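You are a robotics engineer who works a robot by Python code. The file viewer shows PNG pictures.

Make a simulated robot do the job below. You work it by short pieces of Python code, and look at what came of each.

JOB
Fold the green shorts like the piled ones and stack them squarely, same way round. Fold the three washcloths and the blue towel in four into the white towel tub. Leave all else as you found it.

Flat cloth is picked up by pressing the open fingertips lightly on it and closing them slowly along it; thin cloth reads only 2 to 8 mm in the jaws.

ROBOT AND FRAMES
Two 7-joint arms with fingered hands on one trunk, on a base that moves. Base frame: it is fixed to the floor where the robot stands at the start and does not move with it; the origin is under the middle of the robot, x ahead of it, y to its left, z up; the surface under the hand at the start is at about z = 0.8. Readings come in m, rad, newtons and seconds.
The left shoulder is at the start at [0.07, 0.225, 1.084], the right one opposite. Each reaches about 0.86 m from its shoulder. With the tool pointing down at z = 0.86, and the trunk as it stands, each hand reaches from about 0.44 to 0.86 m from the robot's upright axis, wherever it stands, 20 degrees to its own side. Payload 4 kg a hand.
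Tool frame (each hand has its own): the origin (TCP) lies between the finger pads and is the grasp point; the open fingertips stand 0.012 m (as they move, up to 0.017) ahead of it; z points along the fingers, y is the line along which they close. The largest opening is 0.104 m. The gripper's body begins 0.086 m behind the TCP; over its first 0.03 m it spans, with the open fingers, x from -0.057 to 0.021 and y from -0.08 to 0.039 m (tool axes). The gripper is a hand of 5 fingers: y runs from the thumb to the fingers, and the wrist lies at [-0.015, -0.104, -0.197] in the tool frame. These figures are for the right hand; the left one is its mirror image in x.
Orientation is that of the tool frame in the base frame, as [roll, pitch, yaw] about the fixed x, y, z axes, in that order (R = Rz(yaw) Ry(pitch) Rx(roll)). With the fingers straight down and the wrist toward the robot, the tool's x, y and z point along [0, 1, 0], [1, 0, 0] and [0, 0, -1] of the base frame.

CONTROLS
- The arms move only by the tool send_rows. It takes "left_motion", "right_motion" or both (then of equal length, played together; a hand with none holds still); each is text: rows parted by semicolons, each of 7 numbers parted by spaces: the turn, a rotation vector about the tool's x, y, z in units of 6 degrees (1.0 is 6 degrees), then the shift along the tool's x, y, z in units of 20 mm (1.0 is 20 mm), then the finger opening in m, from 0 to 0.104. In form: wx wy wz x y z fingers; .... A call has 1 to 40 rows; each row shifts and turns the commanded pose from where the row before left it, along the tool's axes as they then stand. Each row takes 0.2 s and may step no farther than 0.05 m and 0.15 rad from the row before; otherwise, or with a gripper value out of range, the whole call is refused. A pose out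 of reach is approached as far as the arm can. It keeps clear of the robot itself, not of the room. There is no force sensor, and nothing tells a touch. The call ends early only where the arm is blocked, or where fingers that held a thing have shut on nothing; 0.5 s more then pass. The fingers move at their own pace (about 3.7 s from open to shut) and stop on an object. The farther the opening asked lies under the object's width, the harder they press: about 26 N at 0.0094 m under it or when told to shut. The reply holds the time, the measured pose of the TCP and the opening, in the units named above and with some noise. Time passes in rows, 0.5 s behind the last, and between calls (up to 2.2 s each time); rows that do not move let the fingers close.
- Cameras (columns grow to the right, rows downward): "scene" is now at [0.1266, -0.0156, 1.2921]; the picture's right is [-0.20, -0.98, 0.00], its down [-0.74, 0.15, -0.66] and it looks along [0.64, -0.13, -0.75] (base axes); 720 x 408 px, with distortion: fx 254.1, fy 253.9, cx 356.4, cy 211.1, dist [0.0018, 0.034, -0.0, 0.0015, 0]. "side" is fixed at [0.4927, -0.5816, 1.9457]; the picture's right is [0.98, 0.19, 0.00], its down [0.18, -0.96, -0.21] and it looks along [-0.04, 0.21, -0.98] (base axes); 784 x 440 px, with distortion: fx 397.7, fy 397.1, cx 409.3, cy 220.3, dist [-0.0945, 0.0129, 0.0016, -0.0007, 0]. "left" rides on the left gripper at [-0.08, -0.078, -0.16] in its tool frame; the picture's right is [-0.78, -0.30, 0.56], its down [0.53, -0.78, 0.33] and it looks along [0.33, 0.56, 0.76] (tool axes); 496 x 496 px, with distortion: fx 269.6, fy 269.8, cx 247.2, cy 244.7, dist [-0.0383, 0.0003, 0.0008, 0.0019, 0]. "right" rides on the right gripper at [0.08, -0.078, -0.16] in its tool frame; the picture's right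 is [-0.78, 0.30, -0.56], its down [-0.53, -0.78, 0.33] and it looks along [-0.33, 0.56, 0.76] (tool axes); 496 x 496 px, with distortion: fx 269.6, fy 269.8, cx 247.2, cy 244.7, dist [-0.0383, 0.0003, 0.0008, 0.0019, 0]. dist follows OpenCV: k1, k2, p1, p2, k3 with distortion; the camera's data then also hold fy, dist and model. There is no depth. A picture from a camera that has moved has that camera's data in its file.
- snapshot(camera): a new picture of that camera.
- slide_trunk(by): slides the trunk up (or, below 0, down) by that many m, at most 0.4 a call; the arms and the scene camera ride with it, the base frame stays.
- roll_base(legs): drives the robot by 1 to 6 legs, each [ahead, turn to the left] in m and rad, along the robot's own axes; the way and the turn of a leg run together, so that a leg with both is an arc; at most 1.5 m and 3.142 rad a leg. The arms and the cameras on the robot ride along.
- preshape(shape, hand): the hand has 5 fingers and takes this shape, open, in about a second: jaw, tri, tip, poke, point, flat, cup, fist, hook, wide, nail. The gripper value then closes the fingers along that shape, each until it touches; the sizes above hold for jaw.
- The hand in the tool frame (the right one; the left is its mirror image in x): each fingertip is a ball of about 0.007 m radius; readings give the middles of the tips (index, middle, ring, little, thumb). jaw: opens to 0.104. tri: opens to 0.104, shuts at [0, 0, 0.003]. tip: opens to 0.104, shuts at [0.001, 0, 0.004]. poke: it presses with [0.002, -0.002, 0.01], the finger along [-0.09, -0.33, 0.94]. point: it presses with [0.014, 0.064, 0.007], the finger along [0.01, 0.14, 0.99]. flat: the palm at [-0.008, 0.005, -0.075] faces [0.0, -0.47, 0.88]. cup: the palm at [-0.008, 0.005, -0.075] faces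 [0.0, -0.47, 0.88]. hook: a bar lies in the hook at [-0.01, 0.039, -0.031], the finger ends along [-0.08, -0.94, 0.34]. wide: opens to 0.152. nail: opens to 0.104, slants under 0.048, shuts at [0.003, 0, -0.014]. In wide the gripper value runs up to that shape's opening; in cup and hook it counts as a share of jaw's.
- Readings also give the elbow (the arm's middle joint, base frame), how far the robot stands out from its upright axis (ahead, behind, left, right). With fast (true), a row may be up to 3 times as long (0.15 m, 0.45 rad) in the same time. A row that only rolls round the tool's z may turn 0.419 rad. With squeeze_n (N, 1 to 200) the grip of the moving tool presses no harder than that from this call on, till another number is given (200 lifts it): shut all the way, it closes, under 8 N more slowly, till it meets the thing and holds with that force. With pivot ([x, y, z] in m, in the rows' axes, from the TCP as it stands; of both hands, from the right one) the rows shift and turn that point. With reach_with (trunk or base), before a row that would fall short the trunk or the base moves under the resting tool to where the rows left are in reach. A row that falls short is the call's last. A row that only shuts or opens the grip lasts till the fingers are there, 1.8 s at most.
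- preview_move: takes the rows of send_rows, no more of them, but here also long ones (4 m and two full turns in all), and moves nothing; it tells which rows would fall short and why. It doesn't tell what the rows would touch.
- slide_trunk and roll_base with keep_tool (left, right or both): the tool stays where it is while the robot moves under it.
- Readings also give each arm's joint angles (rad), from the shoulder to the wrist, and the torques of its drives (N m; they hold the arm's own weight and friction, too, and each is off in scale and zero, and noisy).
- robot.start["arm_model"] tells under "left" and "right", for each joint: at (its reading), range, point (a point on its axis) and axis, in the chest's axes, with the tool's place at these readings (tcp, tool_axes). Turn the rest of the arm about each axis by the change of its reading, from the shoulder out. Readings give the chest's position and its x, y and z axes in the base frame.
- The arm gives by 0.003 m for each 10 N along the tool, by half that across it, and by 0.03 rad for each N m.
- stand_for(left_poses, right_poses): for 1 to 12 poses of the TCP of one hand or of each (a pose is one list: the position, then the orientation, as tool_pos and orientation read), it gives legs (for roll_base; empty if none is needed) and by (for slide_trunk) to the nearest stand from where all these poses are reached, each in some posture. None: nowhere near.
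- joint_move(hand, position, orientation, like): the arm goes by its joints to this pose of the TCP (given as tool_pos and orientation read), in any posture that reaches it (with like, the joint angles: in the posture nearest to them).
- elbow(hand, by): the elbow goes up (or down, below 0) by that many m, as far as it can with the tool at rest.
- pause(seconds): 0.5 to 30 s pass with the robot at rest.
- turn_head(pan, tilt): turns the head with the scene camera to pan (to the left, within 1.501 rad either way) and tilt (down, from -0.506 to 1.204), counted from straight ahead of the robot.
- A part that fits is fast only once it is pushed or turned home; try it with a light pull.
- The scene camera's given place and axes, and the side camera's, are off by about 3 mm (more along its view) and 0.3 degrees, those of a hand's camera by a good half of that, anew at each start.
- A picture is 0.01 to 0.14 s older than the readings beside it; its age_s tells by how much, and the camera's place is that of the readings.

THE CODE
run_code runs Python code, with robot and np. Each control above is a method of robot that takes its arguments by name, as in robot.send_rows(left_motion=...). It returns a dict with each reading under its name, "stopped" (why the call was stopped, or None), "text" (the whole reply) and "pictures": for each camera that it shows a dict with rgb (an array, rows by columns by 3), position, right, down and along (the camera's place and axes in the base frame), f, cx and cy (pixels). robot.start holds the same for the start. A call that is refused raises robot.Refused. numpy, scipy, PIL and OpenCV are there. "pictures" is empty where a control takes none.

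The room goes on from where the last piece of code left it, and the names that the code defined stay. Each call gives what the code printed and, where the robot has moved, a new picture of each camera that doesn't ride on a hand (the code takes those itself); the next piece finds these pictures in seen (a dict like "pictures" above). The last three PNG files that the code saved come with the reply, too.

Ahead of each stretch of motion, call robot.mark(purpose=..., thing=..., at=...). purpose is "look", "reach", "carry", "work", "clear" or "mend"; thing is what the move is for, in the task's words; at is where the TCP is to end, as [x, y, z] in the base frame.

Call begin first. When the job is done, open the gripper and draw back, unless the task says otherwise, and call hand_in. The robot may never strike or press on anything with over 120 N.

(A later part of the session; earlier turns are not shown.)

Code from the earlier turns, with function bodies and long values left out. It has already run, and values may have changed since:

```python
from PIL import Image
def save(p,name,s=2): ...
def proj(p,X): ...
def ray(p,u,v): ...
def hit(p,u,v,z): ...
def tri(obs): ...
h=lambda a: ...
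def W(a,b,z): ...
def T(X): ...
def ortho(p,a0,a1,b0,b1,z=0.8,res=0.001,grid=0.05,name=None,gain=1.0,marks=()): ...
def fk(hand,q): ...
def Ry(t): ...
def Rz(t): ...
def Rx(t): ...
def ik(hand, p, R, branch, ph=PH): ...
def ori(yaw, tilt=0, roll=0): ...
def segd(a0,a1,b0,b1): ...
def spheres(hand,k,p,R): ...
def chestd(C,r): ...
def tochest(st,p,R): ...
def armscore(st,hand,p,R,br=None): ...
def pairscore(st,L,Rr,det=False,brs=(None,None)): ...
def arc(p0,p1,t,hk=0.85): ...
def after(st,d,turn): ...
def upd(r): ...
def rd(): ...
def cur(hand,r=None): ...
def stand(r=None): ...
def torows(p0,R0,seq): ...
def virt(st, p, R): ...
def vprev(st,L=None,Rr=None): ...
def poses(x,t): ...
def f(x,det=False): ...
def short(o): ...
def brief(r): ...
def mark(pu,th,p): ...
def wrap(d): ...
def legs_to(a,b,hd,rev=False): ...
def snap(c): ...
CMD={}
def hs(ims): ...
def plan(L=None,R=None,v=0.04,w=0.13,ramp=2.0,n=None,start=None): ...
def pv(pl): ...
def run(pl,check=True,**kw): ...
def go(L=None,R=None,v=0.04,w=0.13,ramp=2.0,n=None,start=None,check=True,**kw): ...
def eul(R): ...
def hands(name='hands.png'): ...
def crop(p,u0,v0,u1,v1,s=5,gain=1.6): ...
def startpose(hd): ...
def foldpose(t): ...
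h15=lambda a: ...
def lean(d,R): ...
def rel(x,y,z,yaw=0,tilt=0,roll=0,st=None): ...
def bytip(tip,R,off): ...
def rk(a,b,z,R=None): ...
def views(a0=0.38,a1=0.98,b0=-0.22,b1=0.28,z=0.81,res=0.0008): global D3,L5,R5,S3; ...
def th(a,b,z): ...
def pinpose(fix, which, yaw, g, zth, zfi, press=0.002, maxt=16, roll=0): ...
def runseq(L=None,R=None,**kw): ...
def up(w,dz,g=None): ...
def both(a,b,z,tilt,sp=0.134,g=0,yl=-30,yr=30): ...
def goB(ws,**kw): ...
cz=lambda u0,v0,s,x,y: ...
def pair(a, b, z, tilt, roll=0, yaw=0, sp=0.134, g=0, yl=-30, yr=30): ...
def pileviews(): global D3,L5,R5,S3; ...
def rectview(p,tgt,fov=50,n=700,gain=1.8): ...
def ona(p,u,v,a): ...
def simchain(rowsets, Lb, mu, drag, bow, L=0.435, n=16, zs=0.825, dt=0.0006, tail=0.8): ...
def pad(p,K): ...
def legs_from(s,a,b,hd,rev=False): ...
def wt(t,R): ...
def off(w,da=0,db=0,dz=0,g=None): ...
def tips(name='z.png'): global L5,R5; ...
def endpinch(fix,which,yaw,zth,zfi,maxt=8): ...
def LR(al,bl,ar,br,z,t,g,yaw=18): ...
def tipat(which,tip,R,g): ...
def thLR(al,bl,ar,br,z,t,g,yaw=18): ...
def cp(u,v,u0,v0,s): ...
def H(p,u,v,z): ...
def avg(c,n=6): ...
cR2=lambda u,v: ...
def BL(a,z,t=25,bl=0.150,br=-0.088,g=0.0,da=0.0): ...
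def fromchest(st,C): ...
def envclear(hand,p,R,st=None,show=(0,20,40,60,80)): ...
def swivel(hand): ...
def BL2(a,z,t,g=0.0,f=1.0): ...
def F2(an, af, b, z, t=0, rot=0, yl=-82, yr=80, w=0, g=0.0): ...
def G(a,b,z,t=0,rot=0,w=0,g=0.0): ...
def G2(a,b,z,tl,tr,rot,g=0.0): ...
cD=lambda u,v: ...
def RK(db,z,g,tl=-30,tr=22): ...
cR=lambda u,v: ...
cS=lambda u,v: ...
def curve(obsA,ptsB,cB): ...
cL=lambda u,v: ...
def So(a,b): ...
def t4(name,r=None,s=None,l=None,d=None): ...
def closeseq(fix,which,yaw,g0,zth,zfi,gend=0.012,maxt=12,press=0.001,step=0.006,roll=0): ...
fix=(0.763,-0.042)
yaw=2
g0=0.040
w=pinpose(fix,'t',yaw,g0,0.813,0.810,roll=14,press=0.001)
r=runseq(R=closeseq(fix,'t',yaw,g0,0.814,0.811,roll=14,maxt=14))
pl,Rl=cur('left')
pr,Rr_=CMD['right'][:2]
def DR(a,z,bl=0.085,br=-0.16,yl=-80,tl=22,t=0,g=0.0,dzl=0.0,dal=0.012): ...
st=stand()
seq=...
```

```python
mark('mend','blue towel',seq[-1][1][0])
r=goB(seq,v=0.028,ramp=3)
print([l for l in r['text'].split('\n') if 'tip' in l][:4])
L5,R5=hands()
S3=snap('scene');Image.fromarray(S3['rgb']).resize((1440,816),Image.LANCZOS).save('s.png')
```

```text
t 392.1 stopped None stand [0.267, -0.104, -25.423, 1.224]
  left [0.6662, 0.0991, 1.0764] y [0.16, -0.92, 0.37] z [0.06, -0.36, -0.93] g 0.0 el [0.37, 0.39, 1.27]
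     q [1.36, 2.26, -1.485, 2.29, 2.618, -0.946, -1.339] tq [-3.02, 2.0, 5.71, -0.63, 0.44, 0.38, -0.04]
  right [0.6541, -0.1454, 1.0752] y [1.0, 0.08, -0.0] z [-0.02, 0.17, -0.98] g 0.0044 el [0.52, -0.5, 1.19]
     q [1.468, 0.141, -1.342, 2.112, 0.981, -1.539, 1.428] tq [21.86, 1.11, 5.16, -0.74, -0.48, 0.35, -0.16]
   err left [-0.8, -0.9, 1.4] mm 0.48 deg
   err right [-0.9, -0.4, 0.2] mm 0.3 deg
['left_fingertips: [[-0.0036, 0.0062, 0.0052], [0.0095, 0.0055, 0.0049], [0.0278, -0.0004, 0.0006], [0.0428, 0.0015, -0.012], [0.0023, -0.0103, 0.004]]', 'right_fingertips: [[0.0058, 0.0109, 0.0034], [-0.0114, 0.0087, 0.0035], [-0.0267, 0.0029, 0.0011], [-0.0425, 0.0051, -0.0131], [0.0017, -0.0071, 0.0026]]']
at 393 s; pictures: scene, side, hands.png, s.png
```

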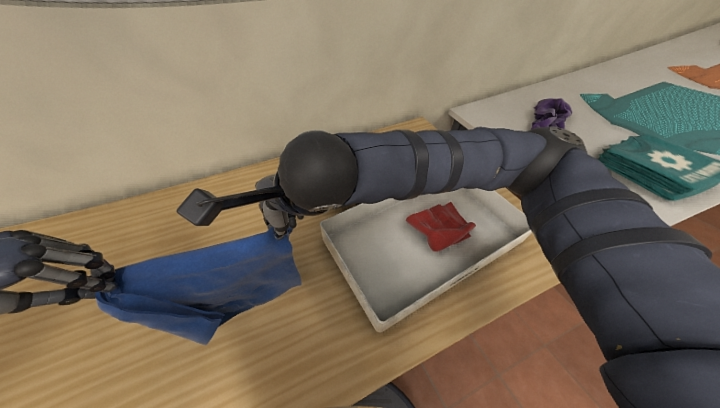

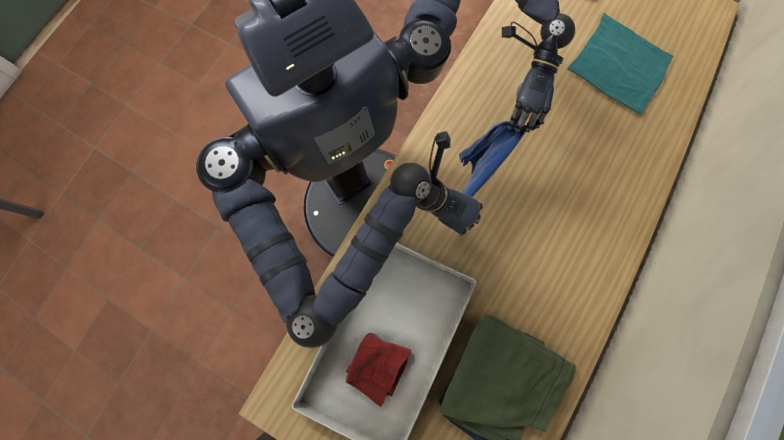

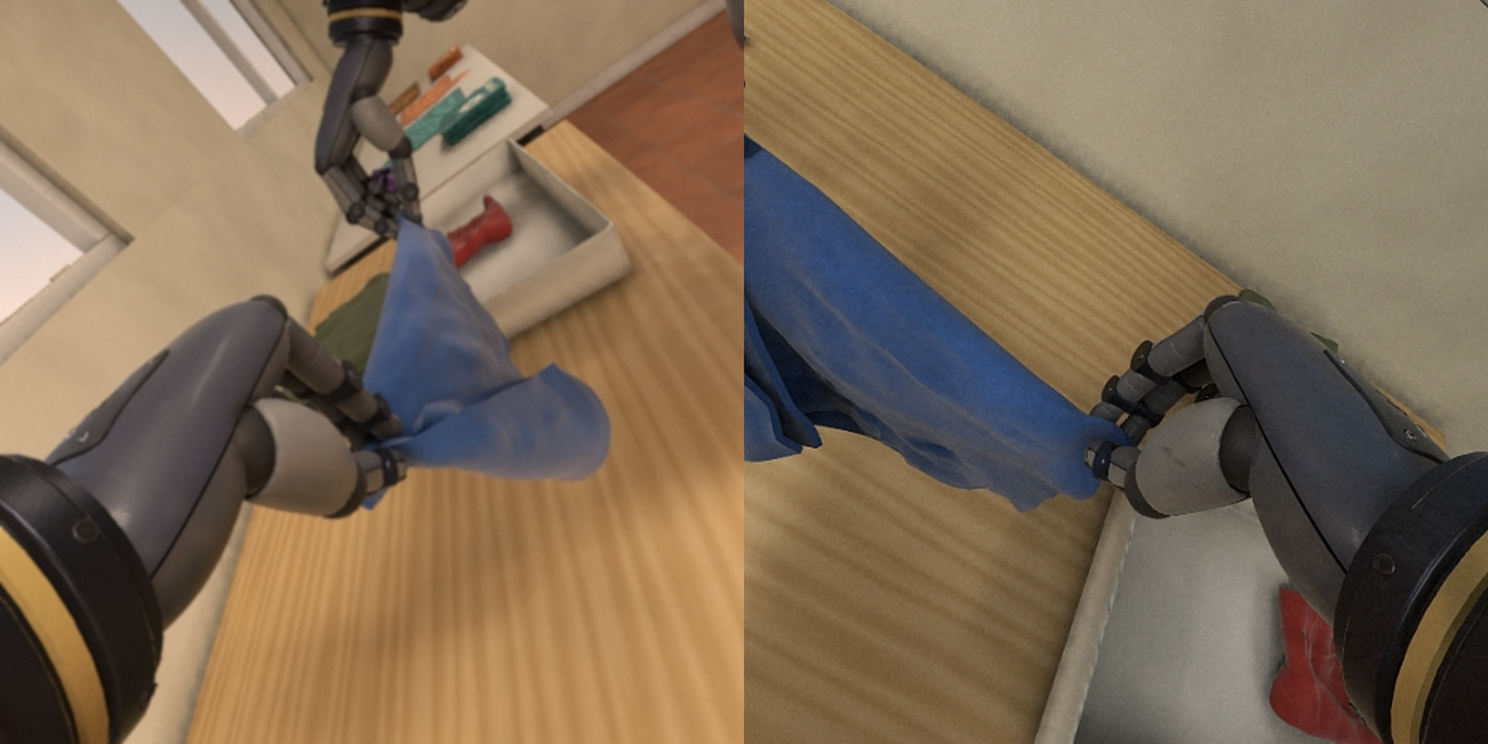

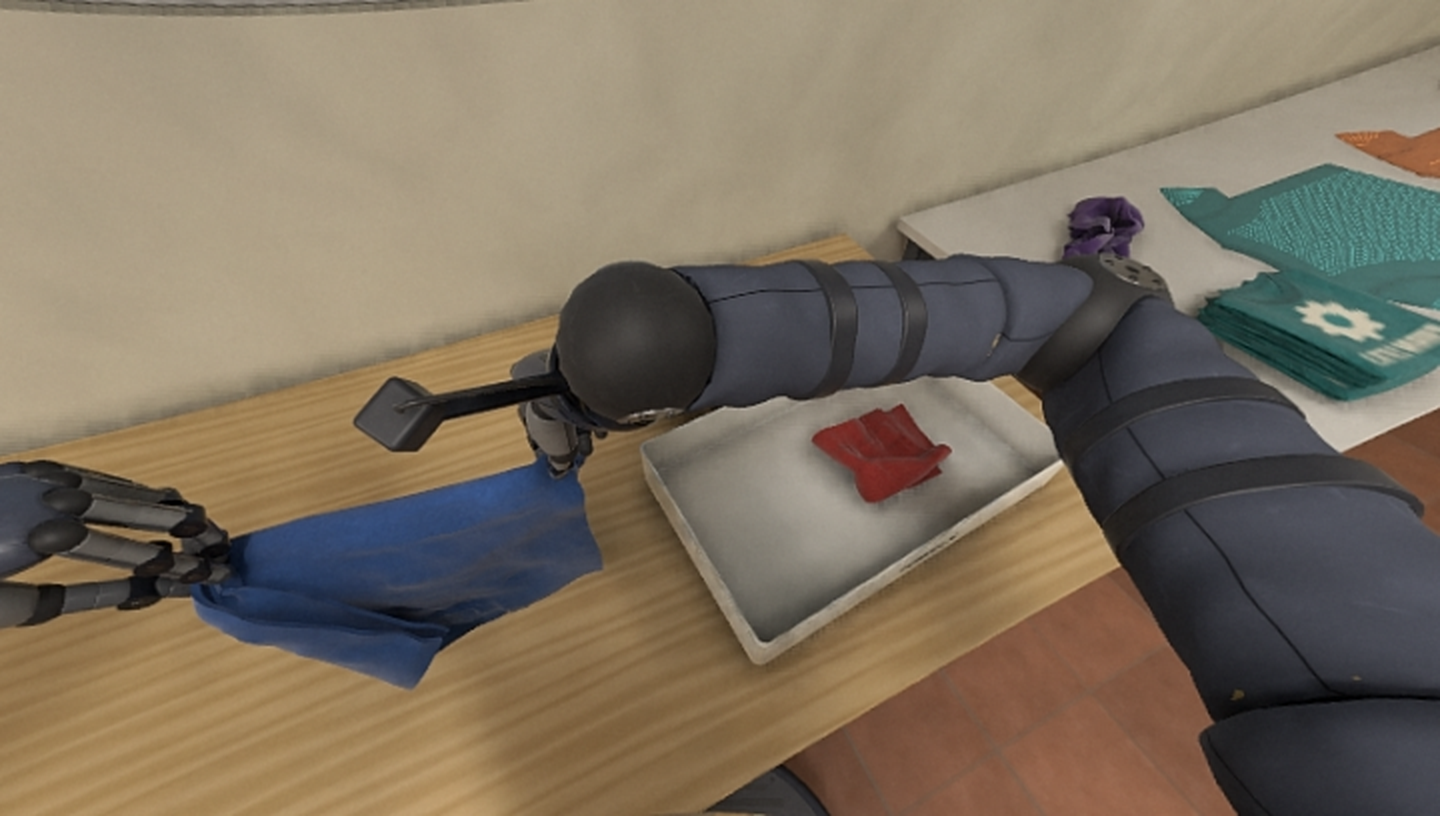

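```python
st=stand()
for tl in (40,50,60):
  for w_ in (20,35,50):
    for yl in (-80,-95):
        Lp=(np.array([0.675,0.105,1.075]),wt(w_,ori(yl,tl)))
        x=pairscore(st,Lp,(np.array([0.655,-0.145,1.075]),ori(5,0,10)),det=True)
        o=vprev(st,[(np.array([0.67,0.10,1.075]),wt(w_/2,ori((yl-80)/2,(tl+22)/2))),Lp])
        print(tl,w_,yl,x if x==-1 else (x[0],x[2],x[3]),short(o))
```

```text
40 20 -80 (np.float64(0.056), np.float64(52.0), array([-0.74,  0.54,  1.18,  2.21,  2.32, -1.37, -1.4 ])) OK
40 20 -95 (np.float64(0.056), np.float64(52.0), array([-0.66,  0.71,  1.11,  2.11,  2.36, -1.55, -1.42])) OK
40 35 -80 (np.float64(0.056), np.float64(52.0), array([-0.75,  0.46,  1.17,  2.24,  2.36, -1.35, -1.69])) OK
40 35 -95 (np.float64(0.056), np.float64(52.0), array([-0.7 ,  0.64,  1.15,  2.17,  2.35, -1.52, -1.68])) OK
40 50 -80 (np.float64(0.055), np.float64(52.0), array([-0.75,  0.39,  1.15,  2.24,  2.39, -1.36, -2.  ])) OK
40 50 -95 (np.float64(0.056), np.float64(52.0), array([-0.73,  0.56,  1.18,  2.21,  2.34, -1.49, -1.95])) OK
50 20 -80 (np.float64(0.056), np.float64(52.0), array([-0.7 ,  0.51,  1.1 ,  2.12,  2.45, -1.41, -1.52])) OK
50 20 -95 (np.float64(0.056), np.float64(52.0), array([-0.62,  0.68,  1.03,  2.01,  2.47, -1.59, -1.51])) OK
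50 35 -80 (np.float64(0.056), np.float64(52.0), array([-0.71,  0.47,  1.09,  2.13,  2.48, -1.42, -1.81])) OK
50 35 -95 (np.float64(0.056), np.float64(52.0), array([-0.65,  0.65,  1.06,  2.06,  2.46, -1.58, -1.76])) OK
50 50 -80 (np.float64(0.056), np.float64(52.0), array([-0.71,  0.44,  1.07,  2.12,  2.51, -1.45, -2.1 ])) OK
50 50 -95 (np.float64(0.056), np.float64(52.0), array([-0.68,  0.61,  1.09,  2.09,  2.45, -1.58, -2.02])) OK
60 20 -80 (np.float64(0.056), np.float64(52.0), array([-0.67,  0.5 ,  1.01,  2.03,  2.58, -1.46, -1.63])) OK
60 20 -95 (np.float64(0.056), np.float64(46.0), array([-0.49,  0.62,  0.95,  1.92,  2.54, -1.68, -1.51])) OK
60 35 -80 (np.float64(0.055), np.float64(46.0), array([-0.58,  0.44,  1.02,  2.02,  2.55, -1.55, -1.83])) OK
60 35 -95 (np.float64(0.056), np.float64(46.0), array([-0.51,  0.61,  0.98,  1.95,  2.53, -1.71, -1.76])) OK
60 50 -80 (np.float64(0.053), np.float64(46.0), array([-0.57,  0.44,  1.01,  2.  ,  2.57, -1.61, -2.1 ])) OK
60 50 -95 (np.float64(0.056), np.float64(52.0), array([-0.61,  0.65,  0.99,  1.98,  2.55, -1.68, -2.08])) OK
at 394 s; pictures: scene, side
```

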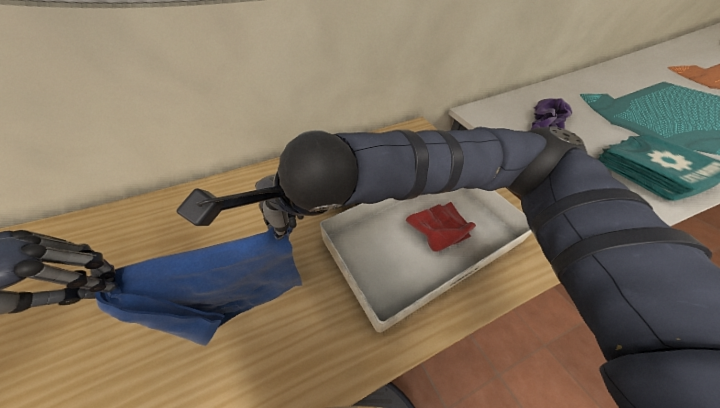

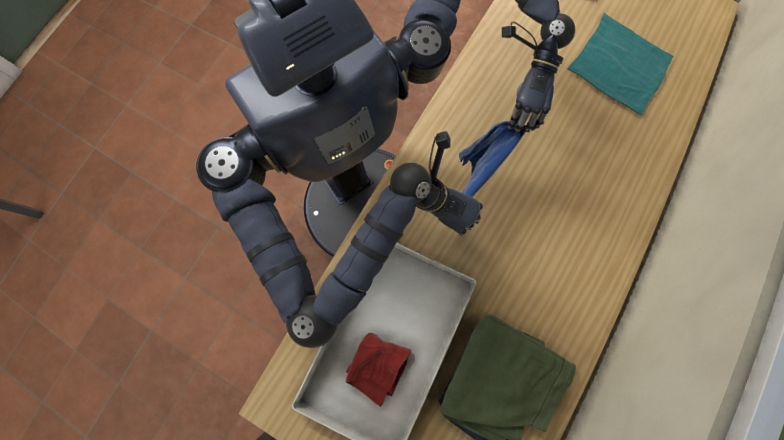

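```python
Rr0=ori(5,0,10)
r=go(L=[((0.66,0.108,1.06),wt(50,ori(-92,58)),0.0)],R=[((0.65,-0.146,1.06),Rr0,0.0)],w=0.12)
L5,R5=hands()
S3=snap('scene');Image.fromarray(S3['rgb']).resize((1440,816),Image.LANCZOS).save('s.png')
```

```text
t 397.0 stopped None stand [0.267, -0.104, -25.427, 1.223]
  left [0.6594, 0.1071, 1.0609] y [-0.66, -0.53, 0.53] z [0.39, -0.85, -0.36] g 0.0 el [0.35, 0.37, 1.1]
     q [2.075, 2.386, -2.14, 2.019, 2.759, -1.473, -2.466] tq [-4.47, -6.46, 6.92, 3.2, 0.96, 0.12, 0.16]
  right [0.6491, -0.1457, 1.0603] y [1.0, 0.08, -0.0] z [-0.02, 0.17, -0.98] g 0.0044 el [0.52, -0.51, 1.18]
     q [1.442, 0.15, -1.372, 2.135, 0.942, -1.531, 1.443] tq [20.63, 0.09, 5.14, 0.22, -0.5, 0.45, -0.12]
   err left [-0.6, -0.9, 0.9] mm 0.12 deg
   err right [-0.9, 0.3, 0.3] mm 0.3 deg
at 398 s; pictures: scene, side, hands.png, s.png
```

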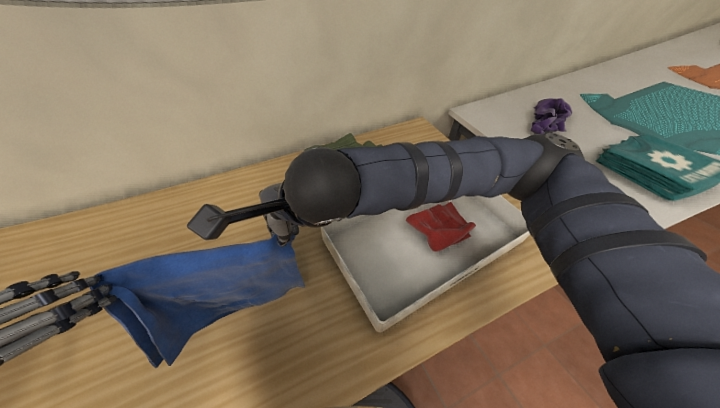

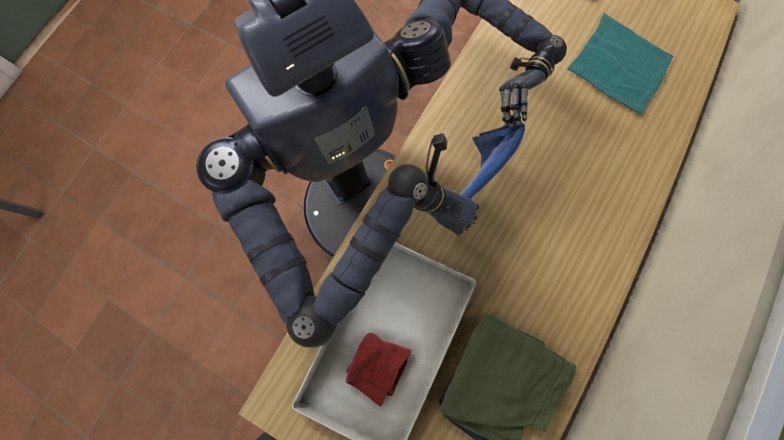

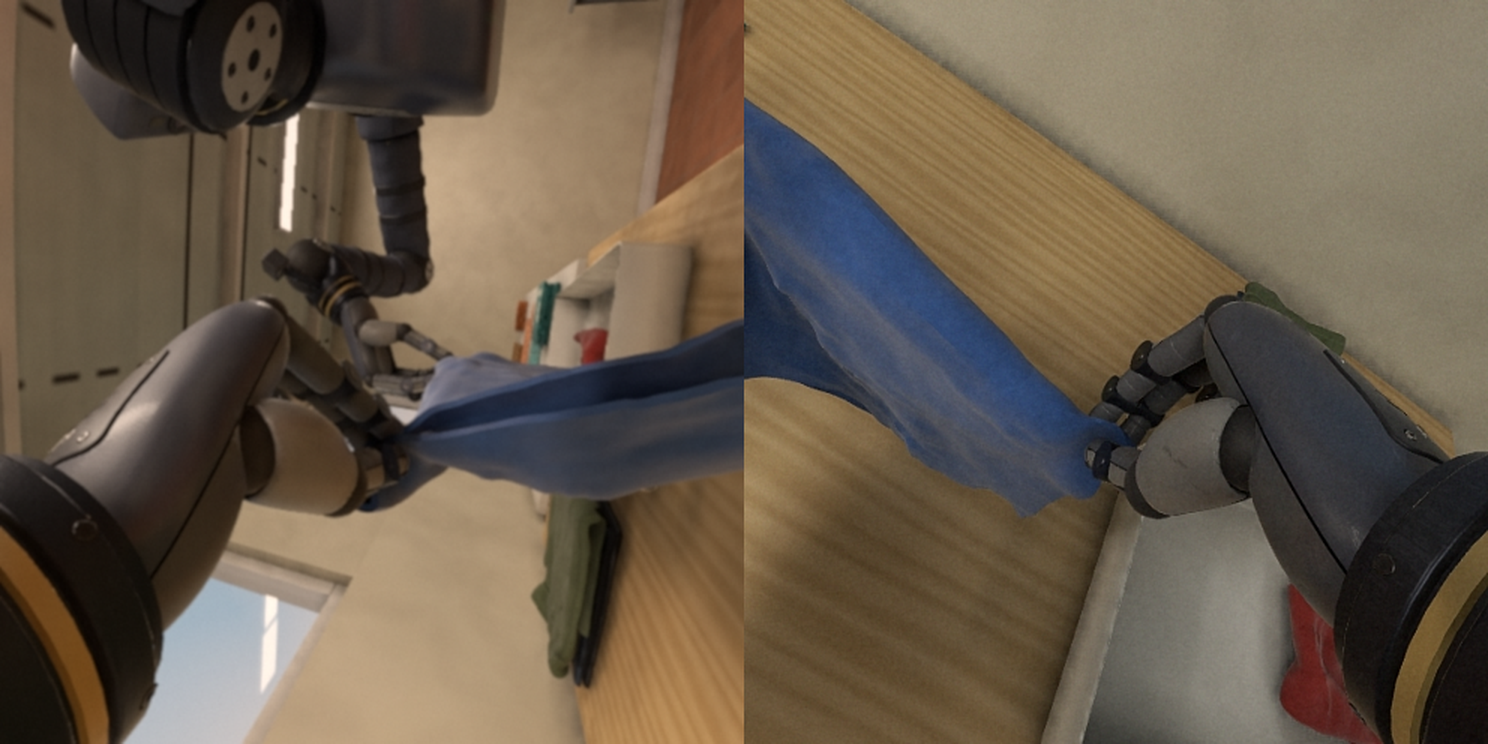

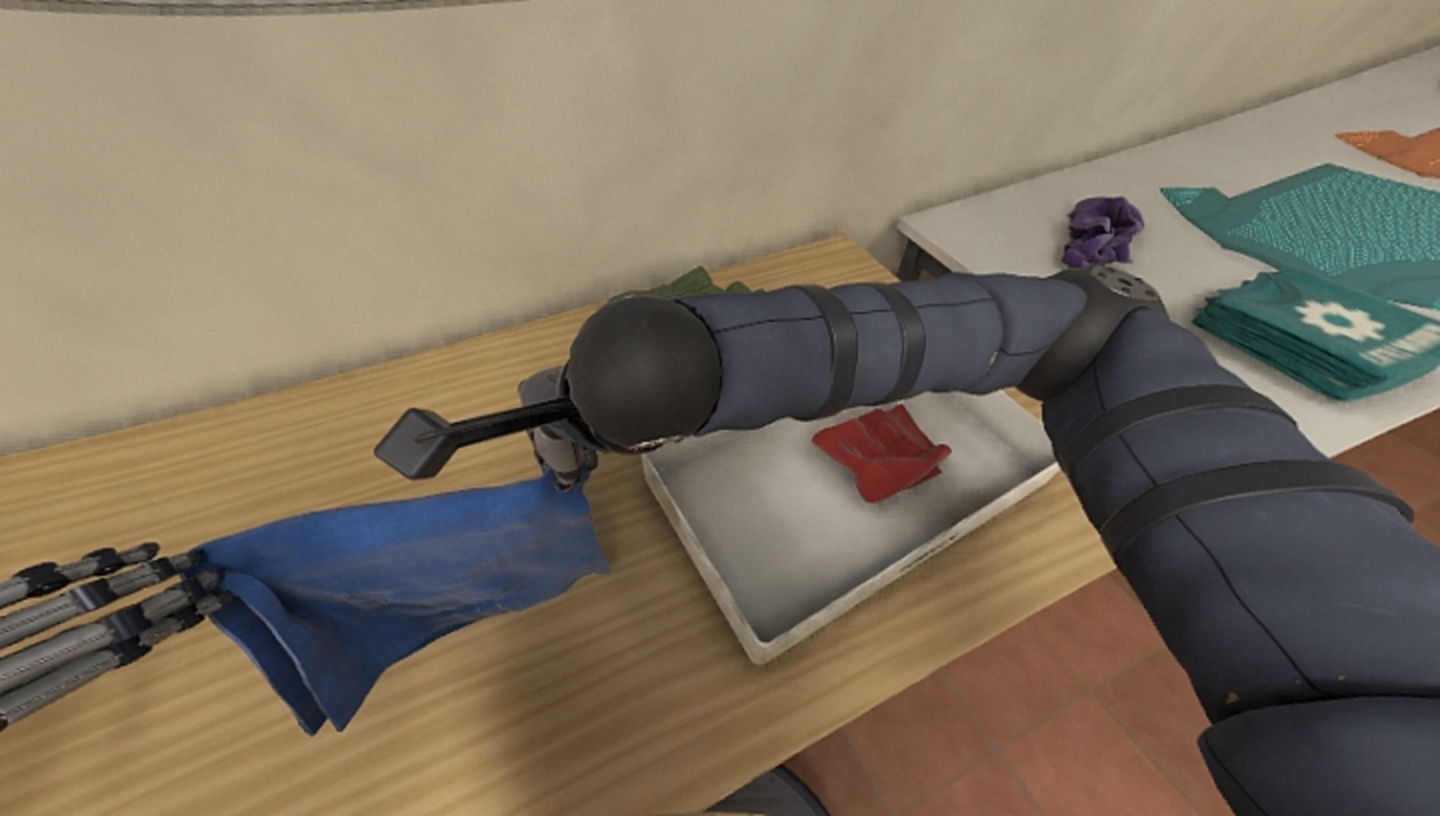

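```python
st=stand()
def D2(a,z,wl,tl,wr,bl=0.100,br=-0.158,dzl=0.0,yl=-90): return [((a+0.0,bl,z+dzl),wt(wl,ori(yl,tl)),0.0),((a,br,z),wt(wr,ori(5,0,10)),0.0)]
seq=[D2(0.625,1.035,50,58,0),D2(0.635,1.0,48,56,-2),D2(0.675,0.945,38,52,-8),D2(0.74,0.885,22,44,-16,yl=-87),D2(0.795,0.845,8,38,-22,yl=-84,bl=0.097),D2(0.825,0.826,0,36,-24,yl=-82,bl=0.094)]
for s in seq:
    x=pairscore(st,(np.array(s[0][0]),s[0][1]),(np.array(s[1][0]),s[1][1]),det=True)
    print(x if x==-1 else x[:3]);print('   ',envclear('left',s[0][0],s[0][1],show=(40,60,80)),envclear('right',s[1][0],s[1][1],show=(60,80)))
print(pv(plan(L=[s[0] for s in seq],R=[s[1] for s in seq],v=0.025)))
```

```text
(np.float64(0.055), np.float64(0.127), np.float64(58.0))
    ([(40, 0.429, 0.11), (60, 0.429, 0.167), (80, 0.429, 0.205)], 'cam', 0.516, 0.156) ([(60, 0.156, 0.228), (80, 0.214, 0.274)], 'cam', 0.333, 0.376)
(np.float64(0.062), np.float64(0.141), np.float64(58.0))
    ([(40, 0.416, 0.105), (60, 0.416, 0.155), (80, 0.416, 0.173)], 'cam', 0.51, 0.127) ([(60, 0.143, 0.213), (80, 0.181, 0.239)], 'cam', 0.303, 0.344)
(np.float64(0.056), np.float64(0.191), np.float64(64.0))
    ([(40, 0.397, 0.095), (60, 0.397, 0.126), (80, 0.397, 0.126)], 'cam', 0.501, 0.095) ([(60, 0.13, 0.185), (80, 0.13, 0.185)], 'cam', 0.258, 0.296)
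(np.float64(0.04), np.float64(0.209), np.float64(70.0))
    ([(40, 0.377, 0.081), (60, 0.377, 0.081), (80, 0.377, 0.081)], 'cam', 0.485, 0.078) ([(60, 0.073, 0.125), (80, 0.073, 0.125)], 'cam', 0.207, 0.242)
(np.float64(0.019), np.float64(0.203), np.float64(70.0))
    ([(40, 0.361, 0.052), (60, 0.361, 0.052), (80, 0.361, 0.052)], 'cam', 0.464, 0.079) ([(60, 0.045, 0.084), (80, 0.045, 0.084)], 'cam', 0.173, 0.205)
(np.float64(0.004), np.float64(0.2), np.float64(70.0))
    ([(40, 0.356, 0.037), (60, 0.356, 0.037), (80, 0.356, 0.037)], 'cam', 0.452, 0.08) ([(60, 0.052, 0.065), (80, 0.052, 0.065)], 'cam', 0.163, 0.186)
(16, ['left hand would fall short: row 14, 15 (row 14: joint 2, 3 at its end (1 is at the shoulder); short by 0.025 m and 0.105 rad; another posture of the arm reaches the last pose; with reach_with the robot looks for a place from which the rows are in reach)'])
at 399 s; pictures: scene, side
```

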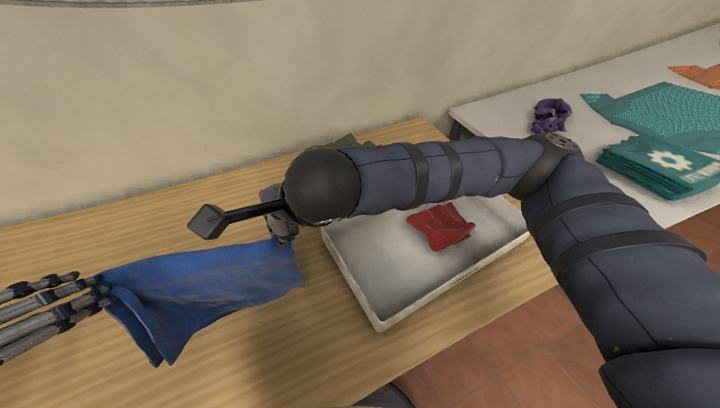

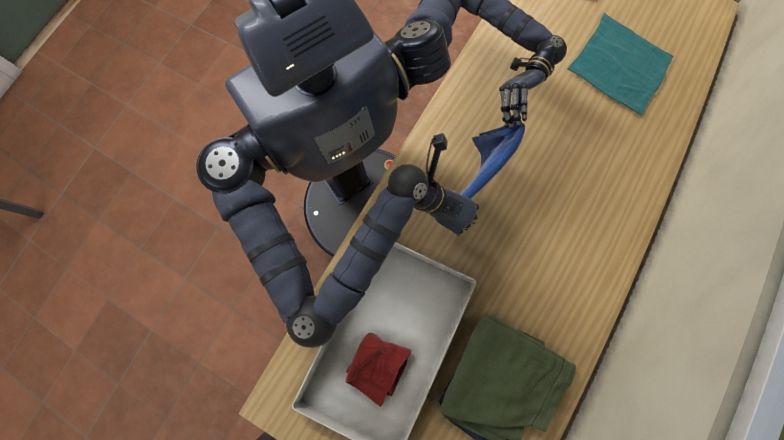

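```python
def mk(wl,tl,yl,ae=0.82):
    f=lambda x0,x1,u:x0+(x1-x0)*u
    return [D2(0.625,1.035,50,58,0),D2(0.632,1.0,47,55,-2),D2(0.67,0.945,f(50,wl,.3),f(58,tl,.3),-8,yl=f(-90,yl,.3)),D2(0.735,0.885,f(50,wl,.65),f(58,tl,.65),-16,yl=f(-90,yl,.65)),D2(0.79,0.845,f(50,wl,.88),f(58,tl,.88),-22,yl=f(-90,yl,.88),bl=0.097),D2(ae,0.826,wl,tl,-24,yl=yl,bl=0.094)]
for wl,tl,yl in((0,25,-82),(10,30,-82),(0,30,-70),(-8,30,-82),(10,36,-70),(0,20,-75)):
    s=mk(wl,tl,yl);n,o=pv(plan(L=[x[0] for x in s],R=[x[1] for x in s],v=0.025));print(wl,tl,yl,n,short(o))
    if o[0].startswith('every'): break
```

```text
0 25 -82 16 lrow 14, 15, 16 (row 14: joint 2, 3 at its end (1 is at the shoulder); 
10 30 -82 16 lrow 14, 15 (row 14: joint 2, 3 at its end (1 is at the shoulder); shor
0 30 -70 16 lrow 14, 15 (row 14: joint 2, 3 at its end (1 is at the shoulder); shor
-8 30 -82 16 lrow 14, 15, 16 (row 14: joint 2, 3 at its end (1 is at the shoulder); 
10 36 -70 16 lrow 12, 13, 14, 15 (row 12: joint 2, 3 at its end (1 is at the shoulde
0 20 -75 16 lrow 14, 15, 16 (row 14: joint 2, 3 at its end (1 is at the shoulder);
at 399 s; pictures: scene, side
```

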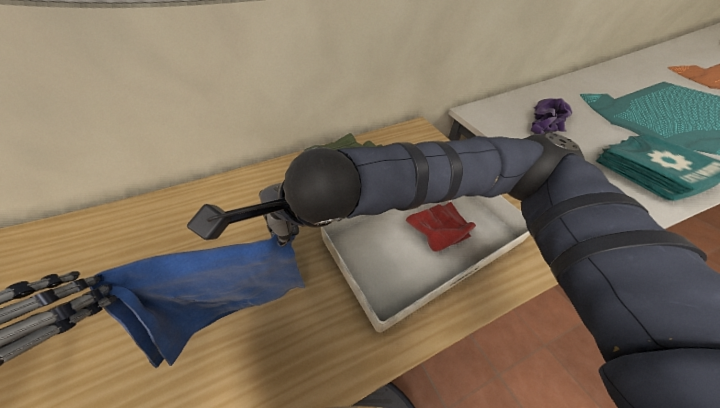

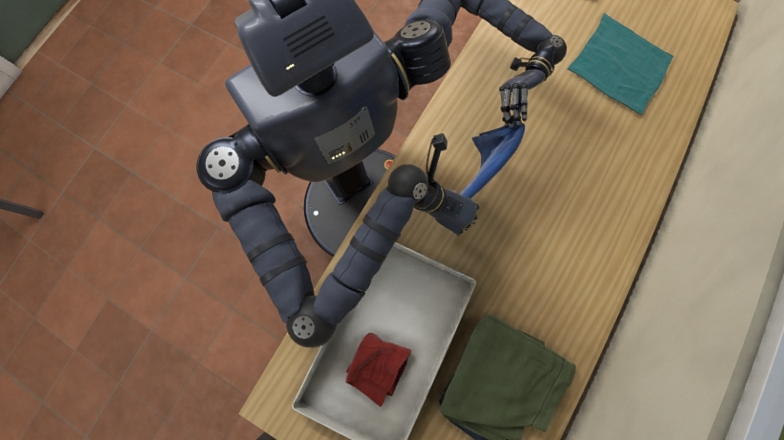

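```python
am=robot.start['arm_model']['left']
print([j['range'] for j in am['joints']] if 'joints' in am else am)
print(swivel('left'))
```

```text
{'at': [1.16204, 0.58905, -0.80547, 1.76453, 0.77248, -1.70309, 0.7772], 'range': [[-1.15192, 2.96706], [-0.40143, 2.56563], [-2.56563, 2.56563], [0.03491, 2.51327], [-2.86234, 2.86234], [-2.00713, 2.00713], [-3.00197, 3.00197]], 'point': [[0.0698, 0.155, 0.0001], [0.0698, 0.225, 0.0001], [0.1453, 0.28, -0.0326], [0.3345, 0.3964, -0.0994], [0.3999, 0.336, -0.0513], [0.5019, 0.1894, 0.0607], [0.535, 0.1893, 0.0167]], 'axis': [[0.0, -1.0, 0.0], [0.3972, 0.0, 0.9177], [-0.763, -0.5556, 0.3303], [0.0668, -0.576, -0.8147], [-0.484, 0.6954, -0.5313], [-0.5611, -0.7125, -0.4214], [-0.6018, 0.0016, 0.7987]], 'slides': [False, False, False, False, False, False, False], 'tcp': [0.6063, 0.1741, -0.1366], 'tool_axes': [[0.0014, 1.0, -0.0009], [1.0, -0.0014, -0.0001], [-0.0001, -0.0009, -1.0]]}
76
at 399 s; pictures: none, as the robot has not moved
```

```python
def mk(us,wl,tl,yl,ae=0.82):
    f=lambda x0,x1,u:x0+(x1-x0)*u
    P=[(0.625,1.035,0),(0.632,1.0,-2),(0.67,0.945,-8),(0.735,0.885,-16),(0.79,0.845,-22),(ae,0.826,-24)]
    bls=[0.1,0.1,0.099,0.097,0.095,0.093]
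    return [D2(a,z,f(50,wl,u),f(58,tl,u),wr,yl=f(-90,yl,u),bl=bl) for (a,z,wr),u,bl in zip(P,us,bls)]
for us in ((0,0.1,0.6,1,1,1),(0,0.3,1,1,1,1)):
  for wl,tl,yl in((0,22,-80),(0,14,-88),(0,25,-95)):
    s=mk(us,wl,tl,yl);n,o=pv(plan(L=[x[0] for x in s],R=[x[1] for x in s],v=0.025));print(us,wl,tl,yl,n,short(o))
```

```text
(0, 0.1, 0.6, 1, 1, 1) 0 22 -80 18 lrow 15, 16, 17, 18 (row 15: joint 3, 5 at its end (1 is at the shoulde
(0, 0.1, 0.6, 1, 1, 1) 0 14 -88 18 OK
(0, 0.1, 0.6, 1, 1, 1) 0 25 -95 17 lrow 13, 14, 15, 16, 17 (row 13: joint 3, 5 at its end (1 is at the sho
(0, 0.3, 1, 1, 1, 1) 0 22 -80 21 lrow 18, 19, 20, 21 (row 18: joint 3, 5 at its end (1 is at the shoulde
(0, 0.3, 1, 1, 1, 1) 0 14 -88 21 OK
(0, 0.3, 1, 1, 1, 1) 0 25 -95 20 lrow 16, 17, 18, 19, 20 (row 16: joint 3, 5 at its end (1 is at the sho
at 399 s; pictures: scene, side
```

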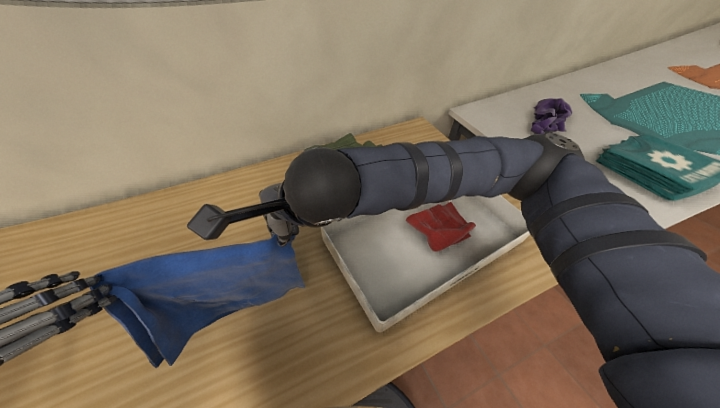

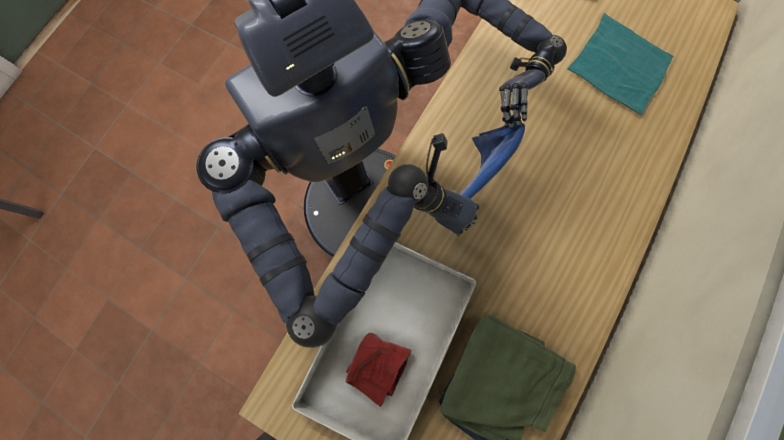

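```python
for us in ((0,0.03,0.3,0.7,0.95,1),(0,0.05,0.45,0.9,1,1),(0,0.1,0.6,1,1,1)):
    s=mk(us,0,14,-88);n,o=pv(plan(L=[x[0] for x in s],R=[x[1] for x in s],v=0.025));print(us,n,short(o))
    if o[0].startswith('every'): break
mark('mend','blue towel',s[-1][1][0])
r=goB(s,v=0.025)
views(0.45,1.0,-0.28,0.27)
```

```text
(0, 0.03, 0.3, 0.7, 0.95, 1) 16 lrow 14 (row 14: joint 3, 5 at its end (1 is at the shoulder); short by
(0, 0.05, 0.45, 0.9, 1, 1) 17 OK
t 402.7 stopped None stand [0.267, -0.104, -25.423, 1.222]
  left [0.8188, 0.093, 0.8281] y [0.03, -0.97, 0.24] z [0.01, -0.24, -0.97] g 0.0 el [0.62, 0.34, 1.2]
     q [1.4, 1.44, -2.136, 1.51, 2.882, -0.766, -1.986] tq [6.56, 2.81, 6.21, -0.23, -0.01, 0.04, 0.07]
  right [0.8192, -0.1574, 0.8263] y [0.91, 0.09, -0.41] z [-0.42, 0.18, -0.89] g 0.0016 el [0.54, -0.36, 1.1]
     q [1.171, -0.271, -1.499, 0.723, 1.232, -1.112, 0.569] tq [26.21, -1.29, 3.18, 1.8, -0.07, 0.67, -0.09]
   err left [-1.2, 0.0, 2.1] mm 0.13 deg
   err right [-0.8, 0.6, 0.3] mm 0.17 deg
at 403 s; pictures: scene, side, hands.png, o1.png
```

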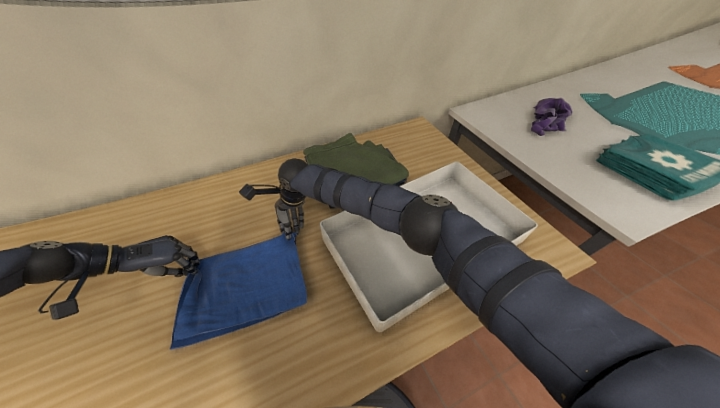

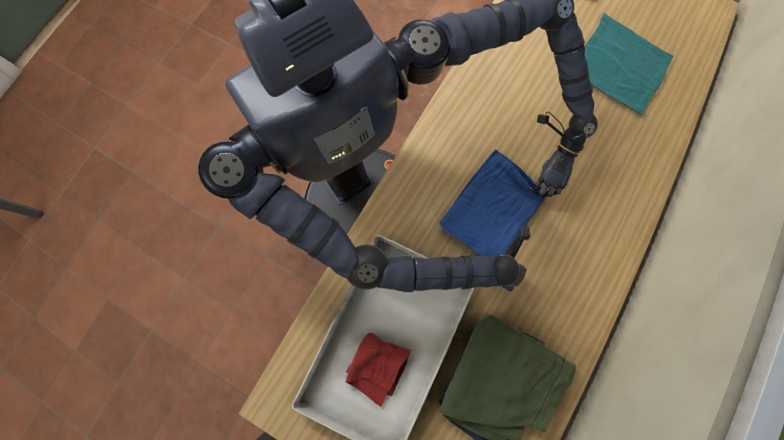

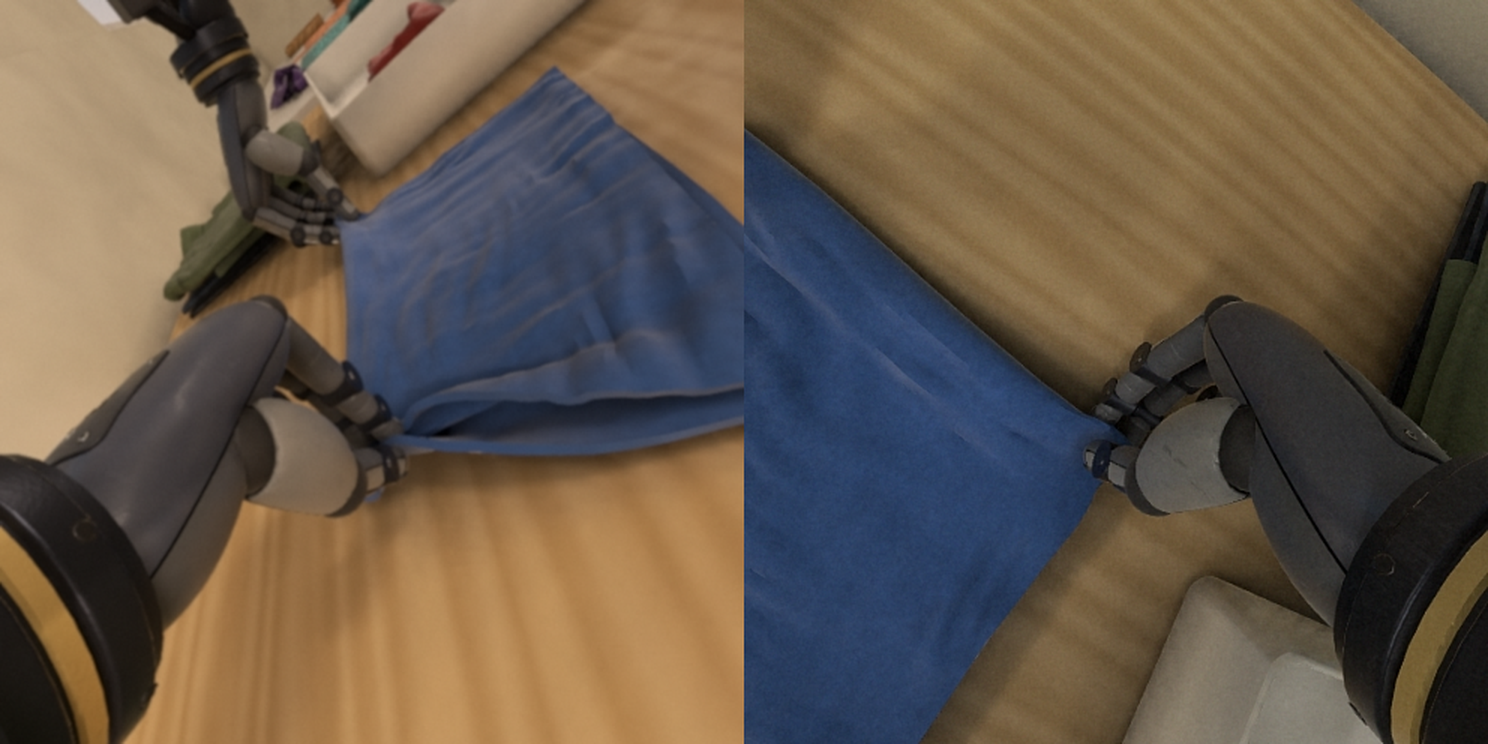

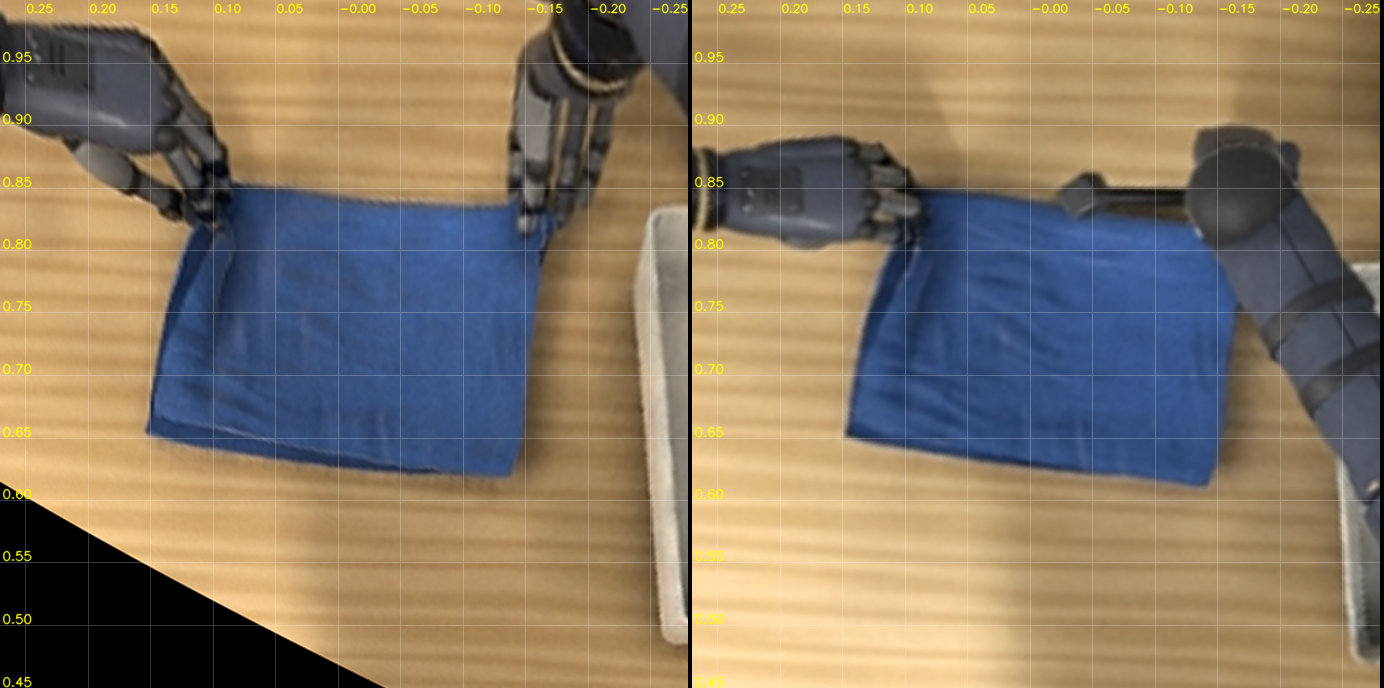

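```python
pl,Rl=CMD['left'][:2];pr,Rr_=CMD['right'][:2]
rel=[[(pl,Rl,0.032),(pr,Rr_,0.032)]]*3
hovL=((0.797,-0.018,0.86),ori(-88,0),0.056);hovR=((0.665,0.0,0.86),ori(78,0),0.056)
st=stand()
print(pairscore(st,(np.array(hovL[0]),hovL[1]),(np.array(hovR[0]),hovR[1]),det=True))
print(pairscore(st,(np.array(hovL[0])-[0,0,0.048],hovL[1]),(np.array(hovR[0])-[0,0,0.048],hovR[1]),det=True))
seq=[[(pl+[0,0.018,0.022],ori(-84,10),0.036),(pr+[0.008,0,0.025],wt(-20,ori(7,0,10)),0.036)],
     [(pl+[-0.005,0.012,0.06],ori(-82,4),0.056),(pr+[-0.02,0.01,0.062],wt(-10,ori(22,0,8)),0.056)],
     [((0.805,0.05,0.885),ori(-85,0),0.056),((0.715,-0.085,0.89),ori(52,0,3),0.056)],
     [hovL,hovR]]
print(pv(plan(L=[x[0] for x in seq],R=[x[1] for x in seq])))
for s in seq: print(pairscore(st,(np.array(s[0][0]),s[0][1]),(np.array(s[1][0]),s[1][1]),det=True)[:2])
```

```text
(np.float64(0.011), np.float64(0.031), np.float64(70.0), array([ 0.15,  1.05, -0.3 ,  1.86,  1.49, -1.12, -0.79]), np.float64(100.0), array([ 1.42, -0.26, -1.95,  1.42,  1.56, -0.57, -0.13]))
(np.float64(0.006), np.float64(0.031), np.float64(100.0), array([ 0.81,  1.26, -1.33,  1.77,  1.79, -0.64, -0.91]), np.float64(100.0), array([ 1.33, -0.29, -2.03,  1.33,  1.55, -0.51, -0.2 ]))
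(14, ['every row is in reach'])
(np.float64(0.012), np.float64(0.202))
(np.float64(0.03), np.float64(0.178))
(np.float64(0.034), np.float64(0.073))
(np.float64(0.011), np.float64(0.031))
at 403 s; pictures: scene, side
```

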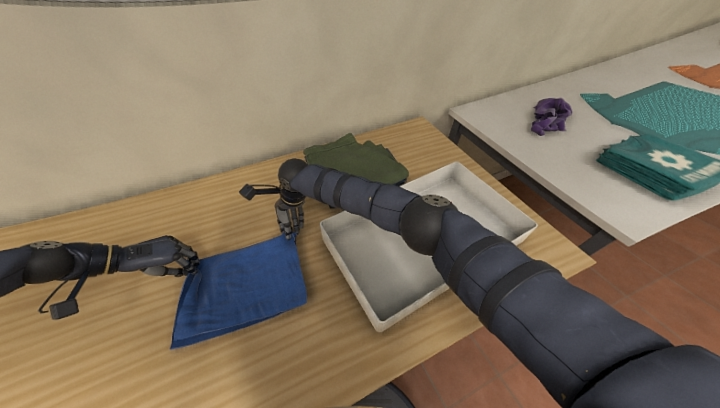

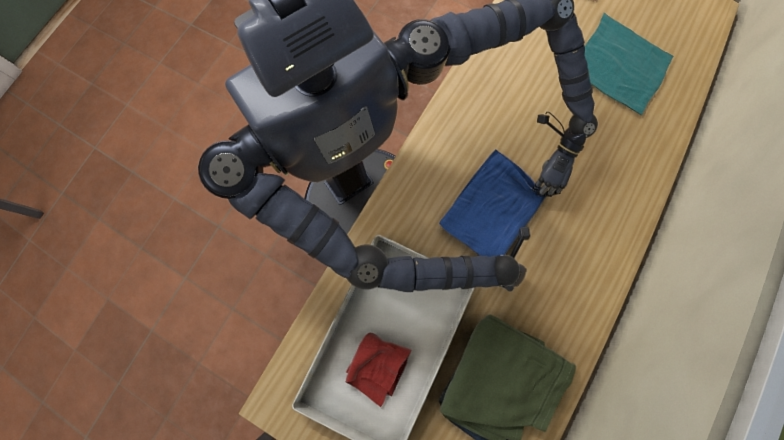

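```python
mark('clear','blue towel',seq[0][1][0])
r=runseq(L=[x[0] for x in rel],R=[x[1] for x in rel])
mark('reach','blue towel',hovR[0])
r=goB(seq,v=0.035)
views(0.45,1.0,-0.28,0.27)
```

```text
t 404.1 stopped None stand [0.267, -0.104, -25.431, 1.222]
  left [0.8189, 0.0935, 0.8272] y [0.03, -0.97, 0.24] z [0.01, -0.24, -0.97] g 0.0324 el [0.62, 0.34, 1.2]
     q [1.401, 1.442, -2.14, 1.511, 2.88, -0.763, -1.986] tq [6.79, 2.04, 6.32, 0.67, 0.37, -0.37, 0.07]
  right [0.8195, -0.1579, 0.8262] y [0.91, 0.09, -0.4] z [-0.41, 0.17, -0.89] g 0.0318 el [0.54, -0.37, 1.1]
     q [1.171, -0.267, -1.501, 0.728, 1.23, -1.112, 0.572] tq [25.98, -2.66, 3.21, 2.28, 0.1, 0.7, -0.09]
   err left [-1.1, 0.5, 1.2] mm 0.01 deg
   err right [-0.5, 0.1, 0.2] mm 0.13 deg
t 407.3 stopped None stand [0.267, -0.104, -25.423, 1.224]
  left [0.7965, -0.0181, 0.8608] y [0.04, -1.0, -0.01] z [-0.0, 0.01, -1.0] g 0.0548 el [0.65, 0.31, 1.2]
     q [1.456, 1.319, -1.97, 1.861, 1.923, -0.581, -0.869] tq [8.21, 1.12, 7.26, 2.23, -0.08, 0.64, 0.12]
  right [0.6648, -0.0001, 0.8603] y [0.21, 0.98, -0.01] z [0.0, -0.01, -1.0] g 0.0548 el [0.52, -0.38, 1.07]
     q [1.07, -0.19, -1.6, 1.424, 1.206, -0.935, -0.227] tq [20.85, -3.99, 4.86, 3.51, 0.09, 1.0, -0.1]
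   err left [-0.5, -0.1, 0.8] mm 0.62 deg
   err right [-0.2, -0.1, 0.3] mm 0.4 deg
at 407 s; pictures: scene, side, hands.png, o1.png
```

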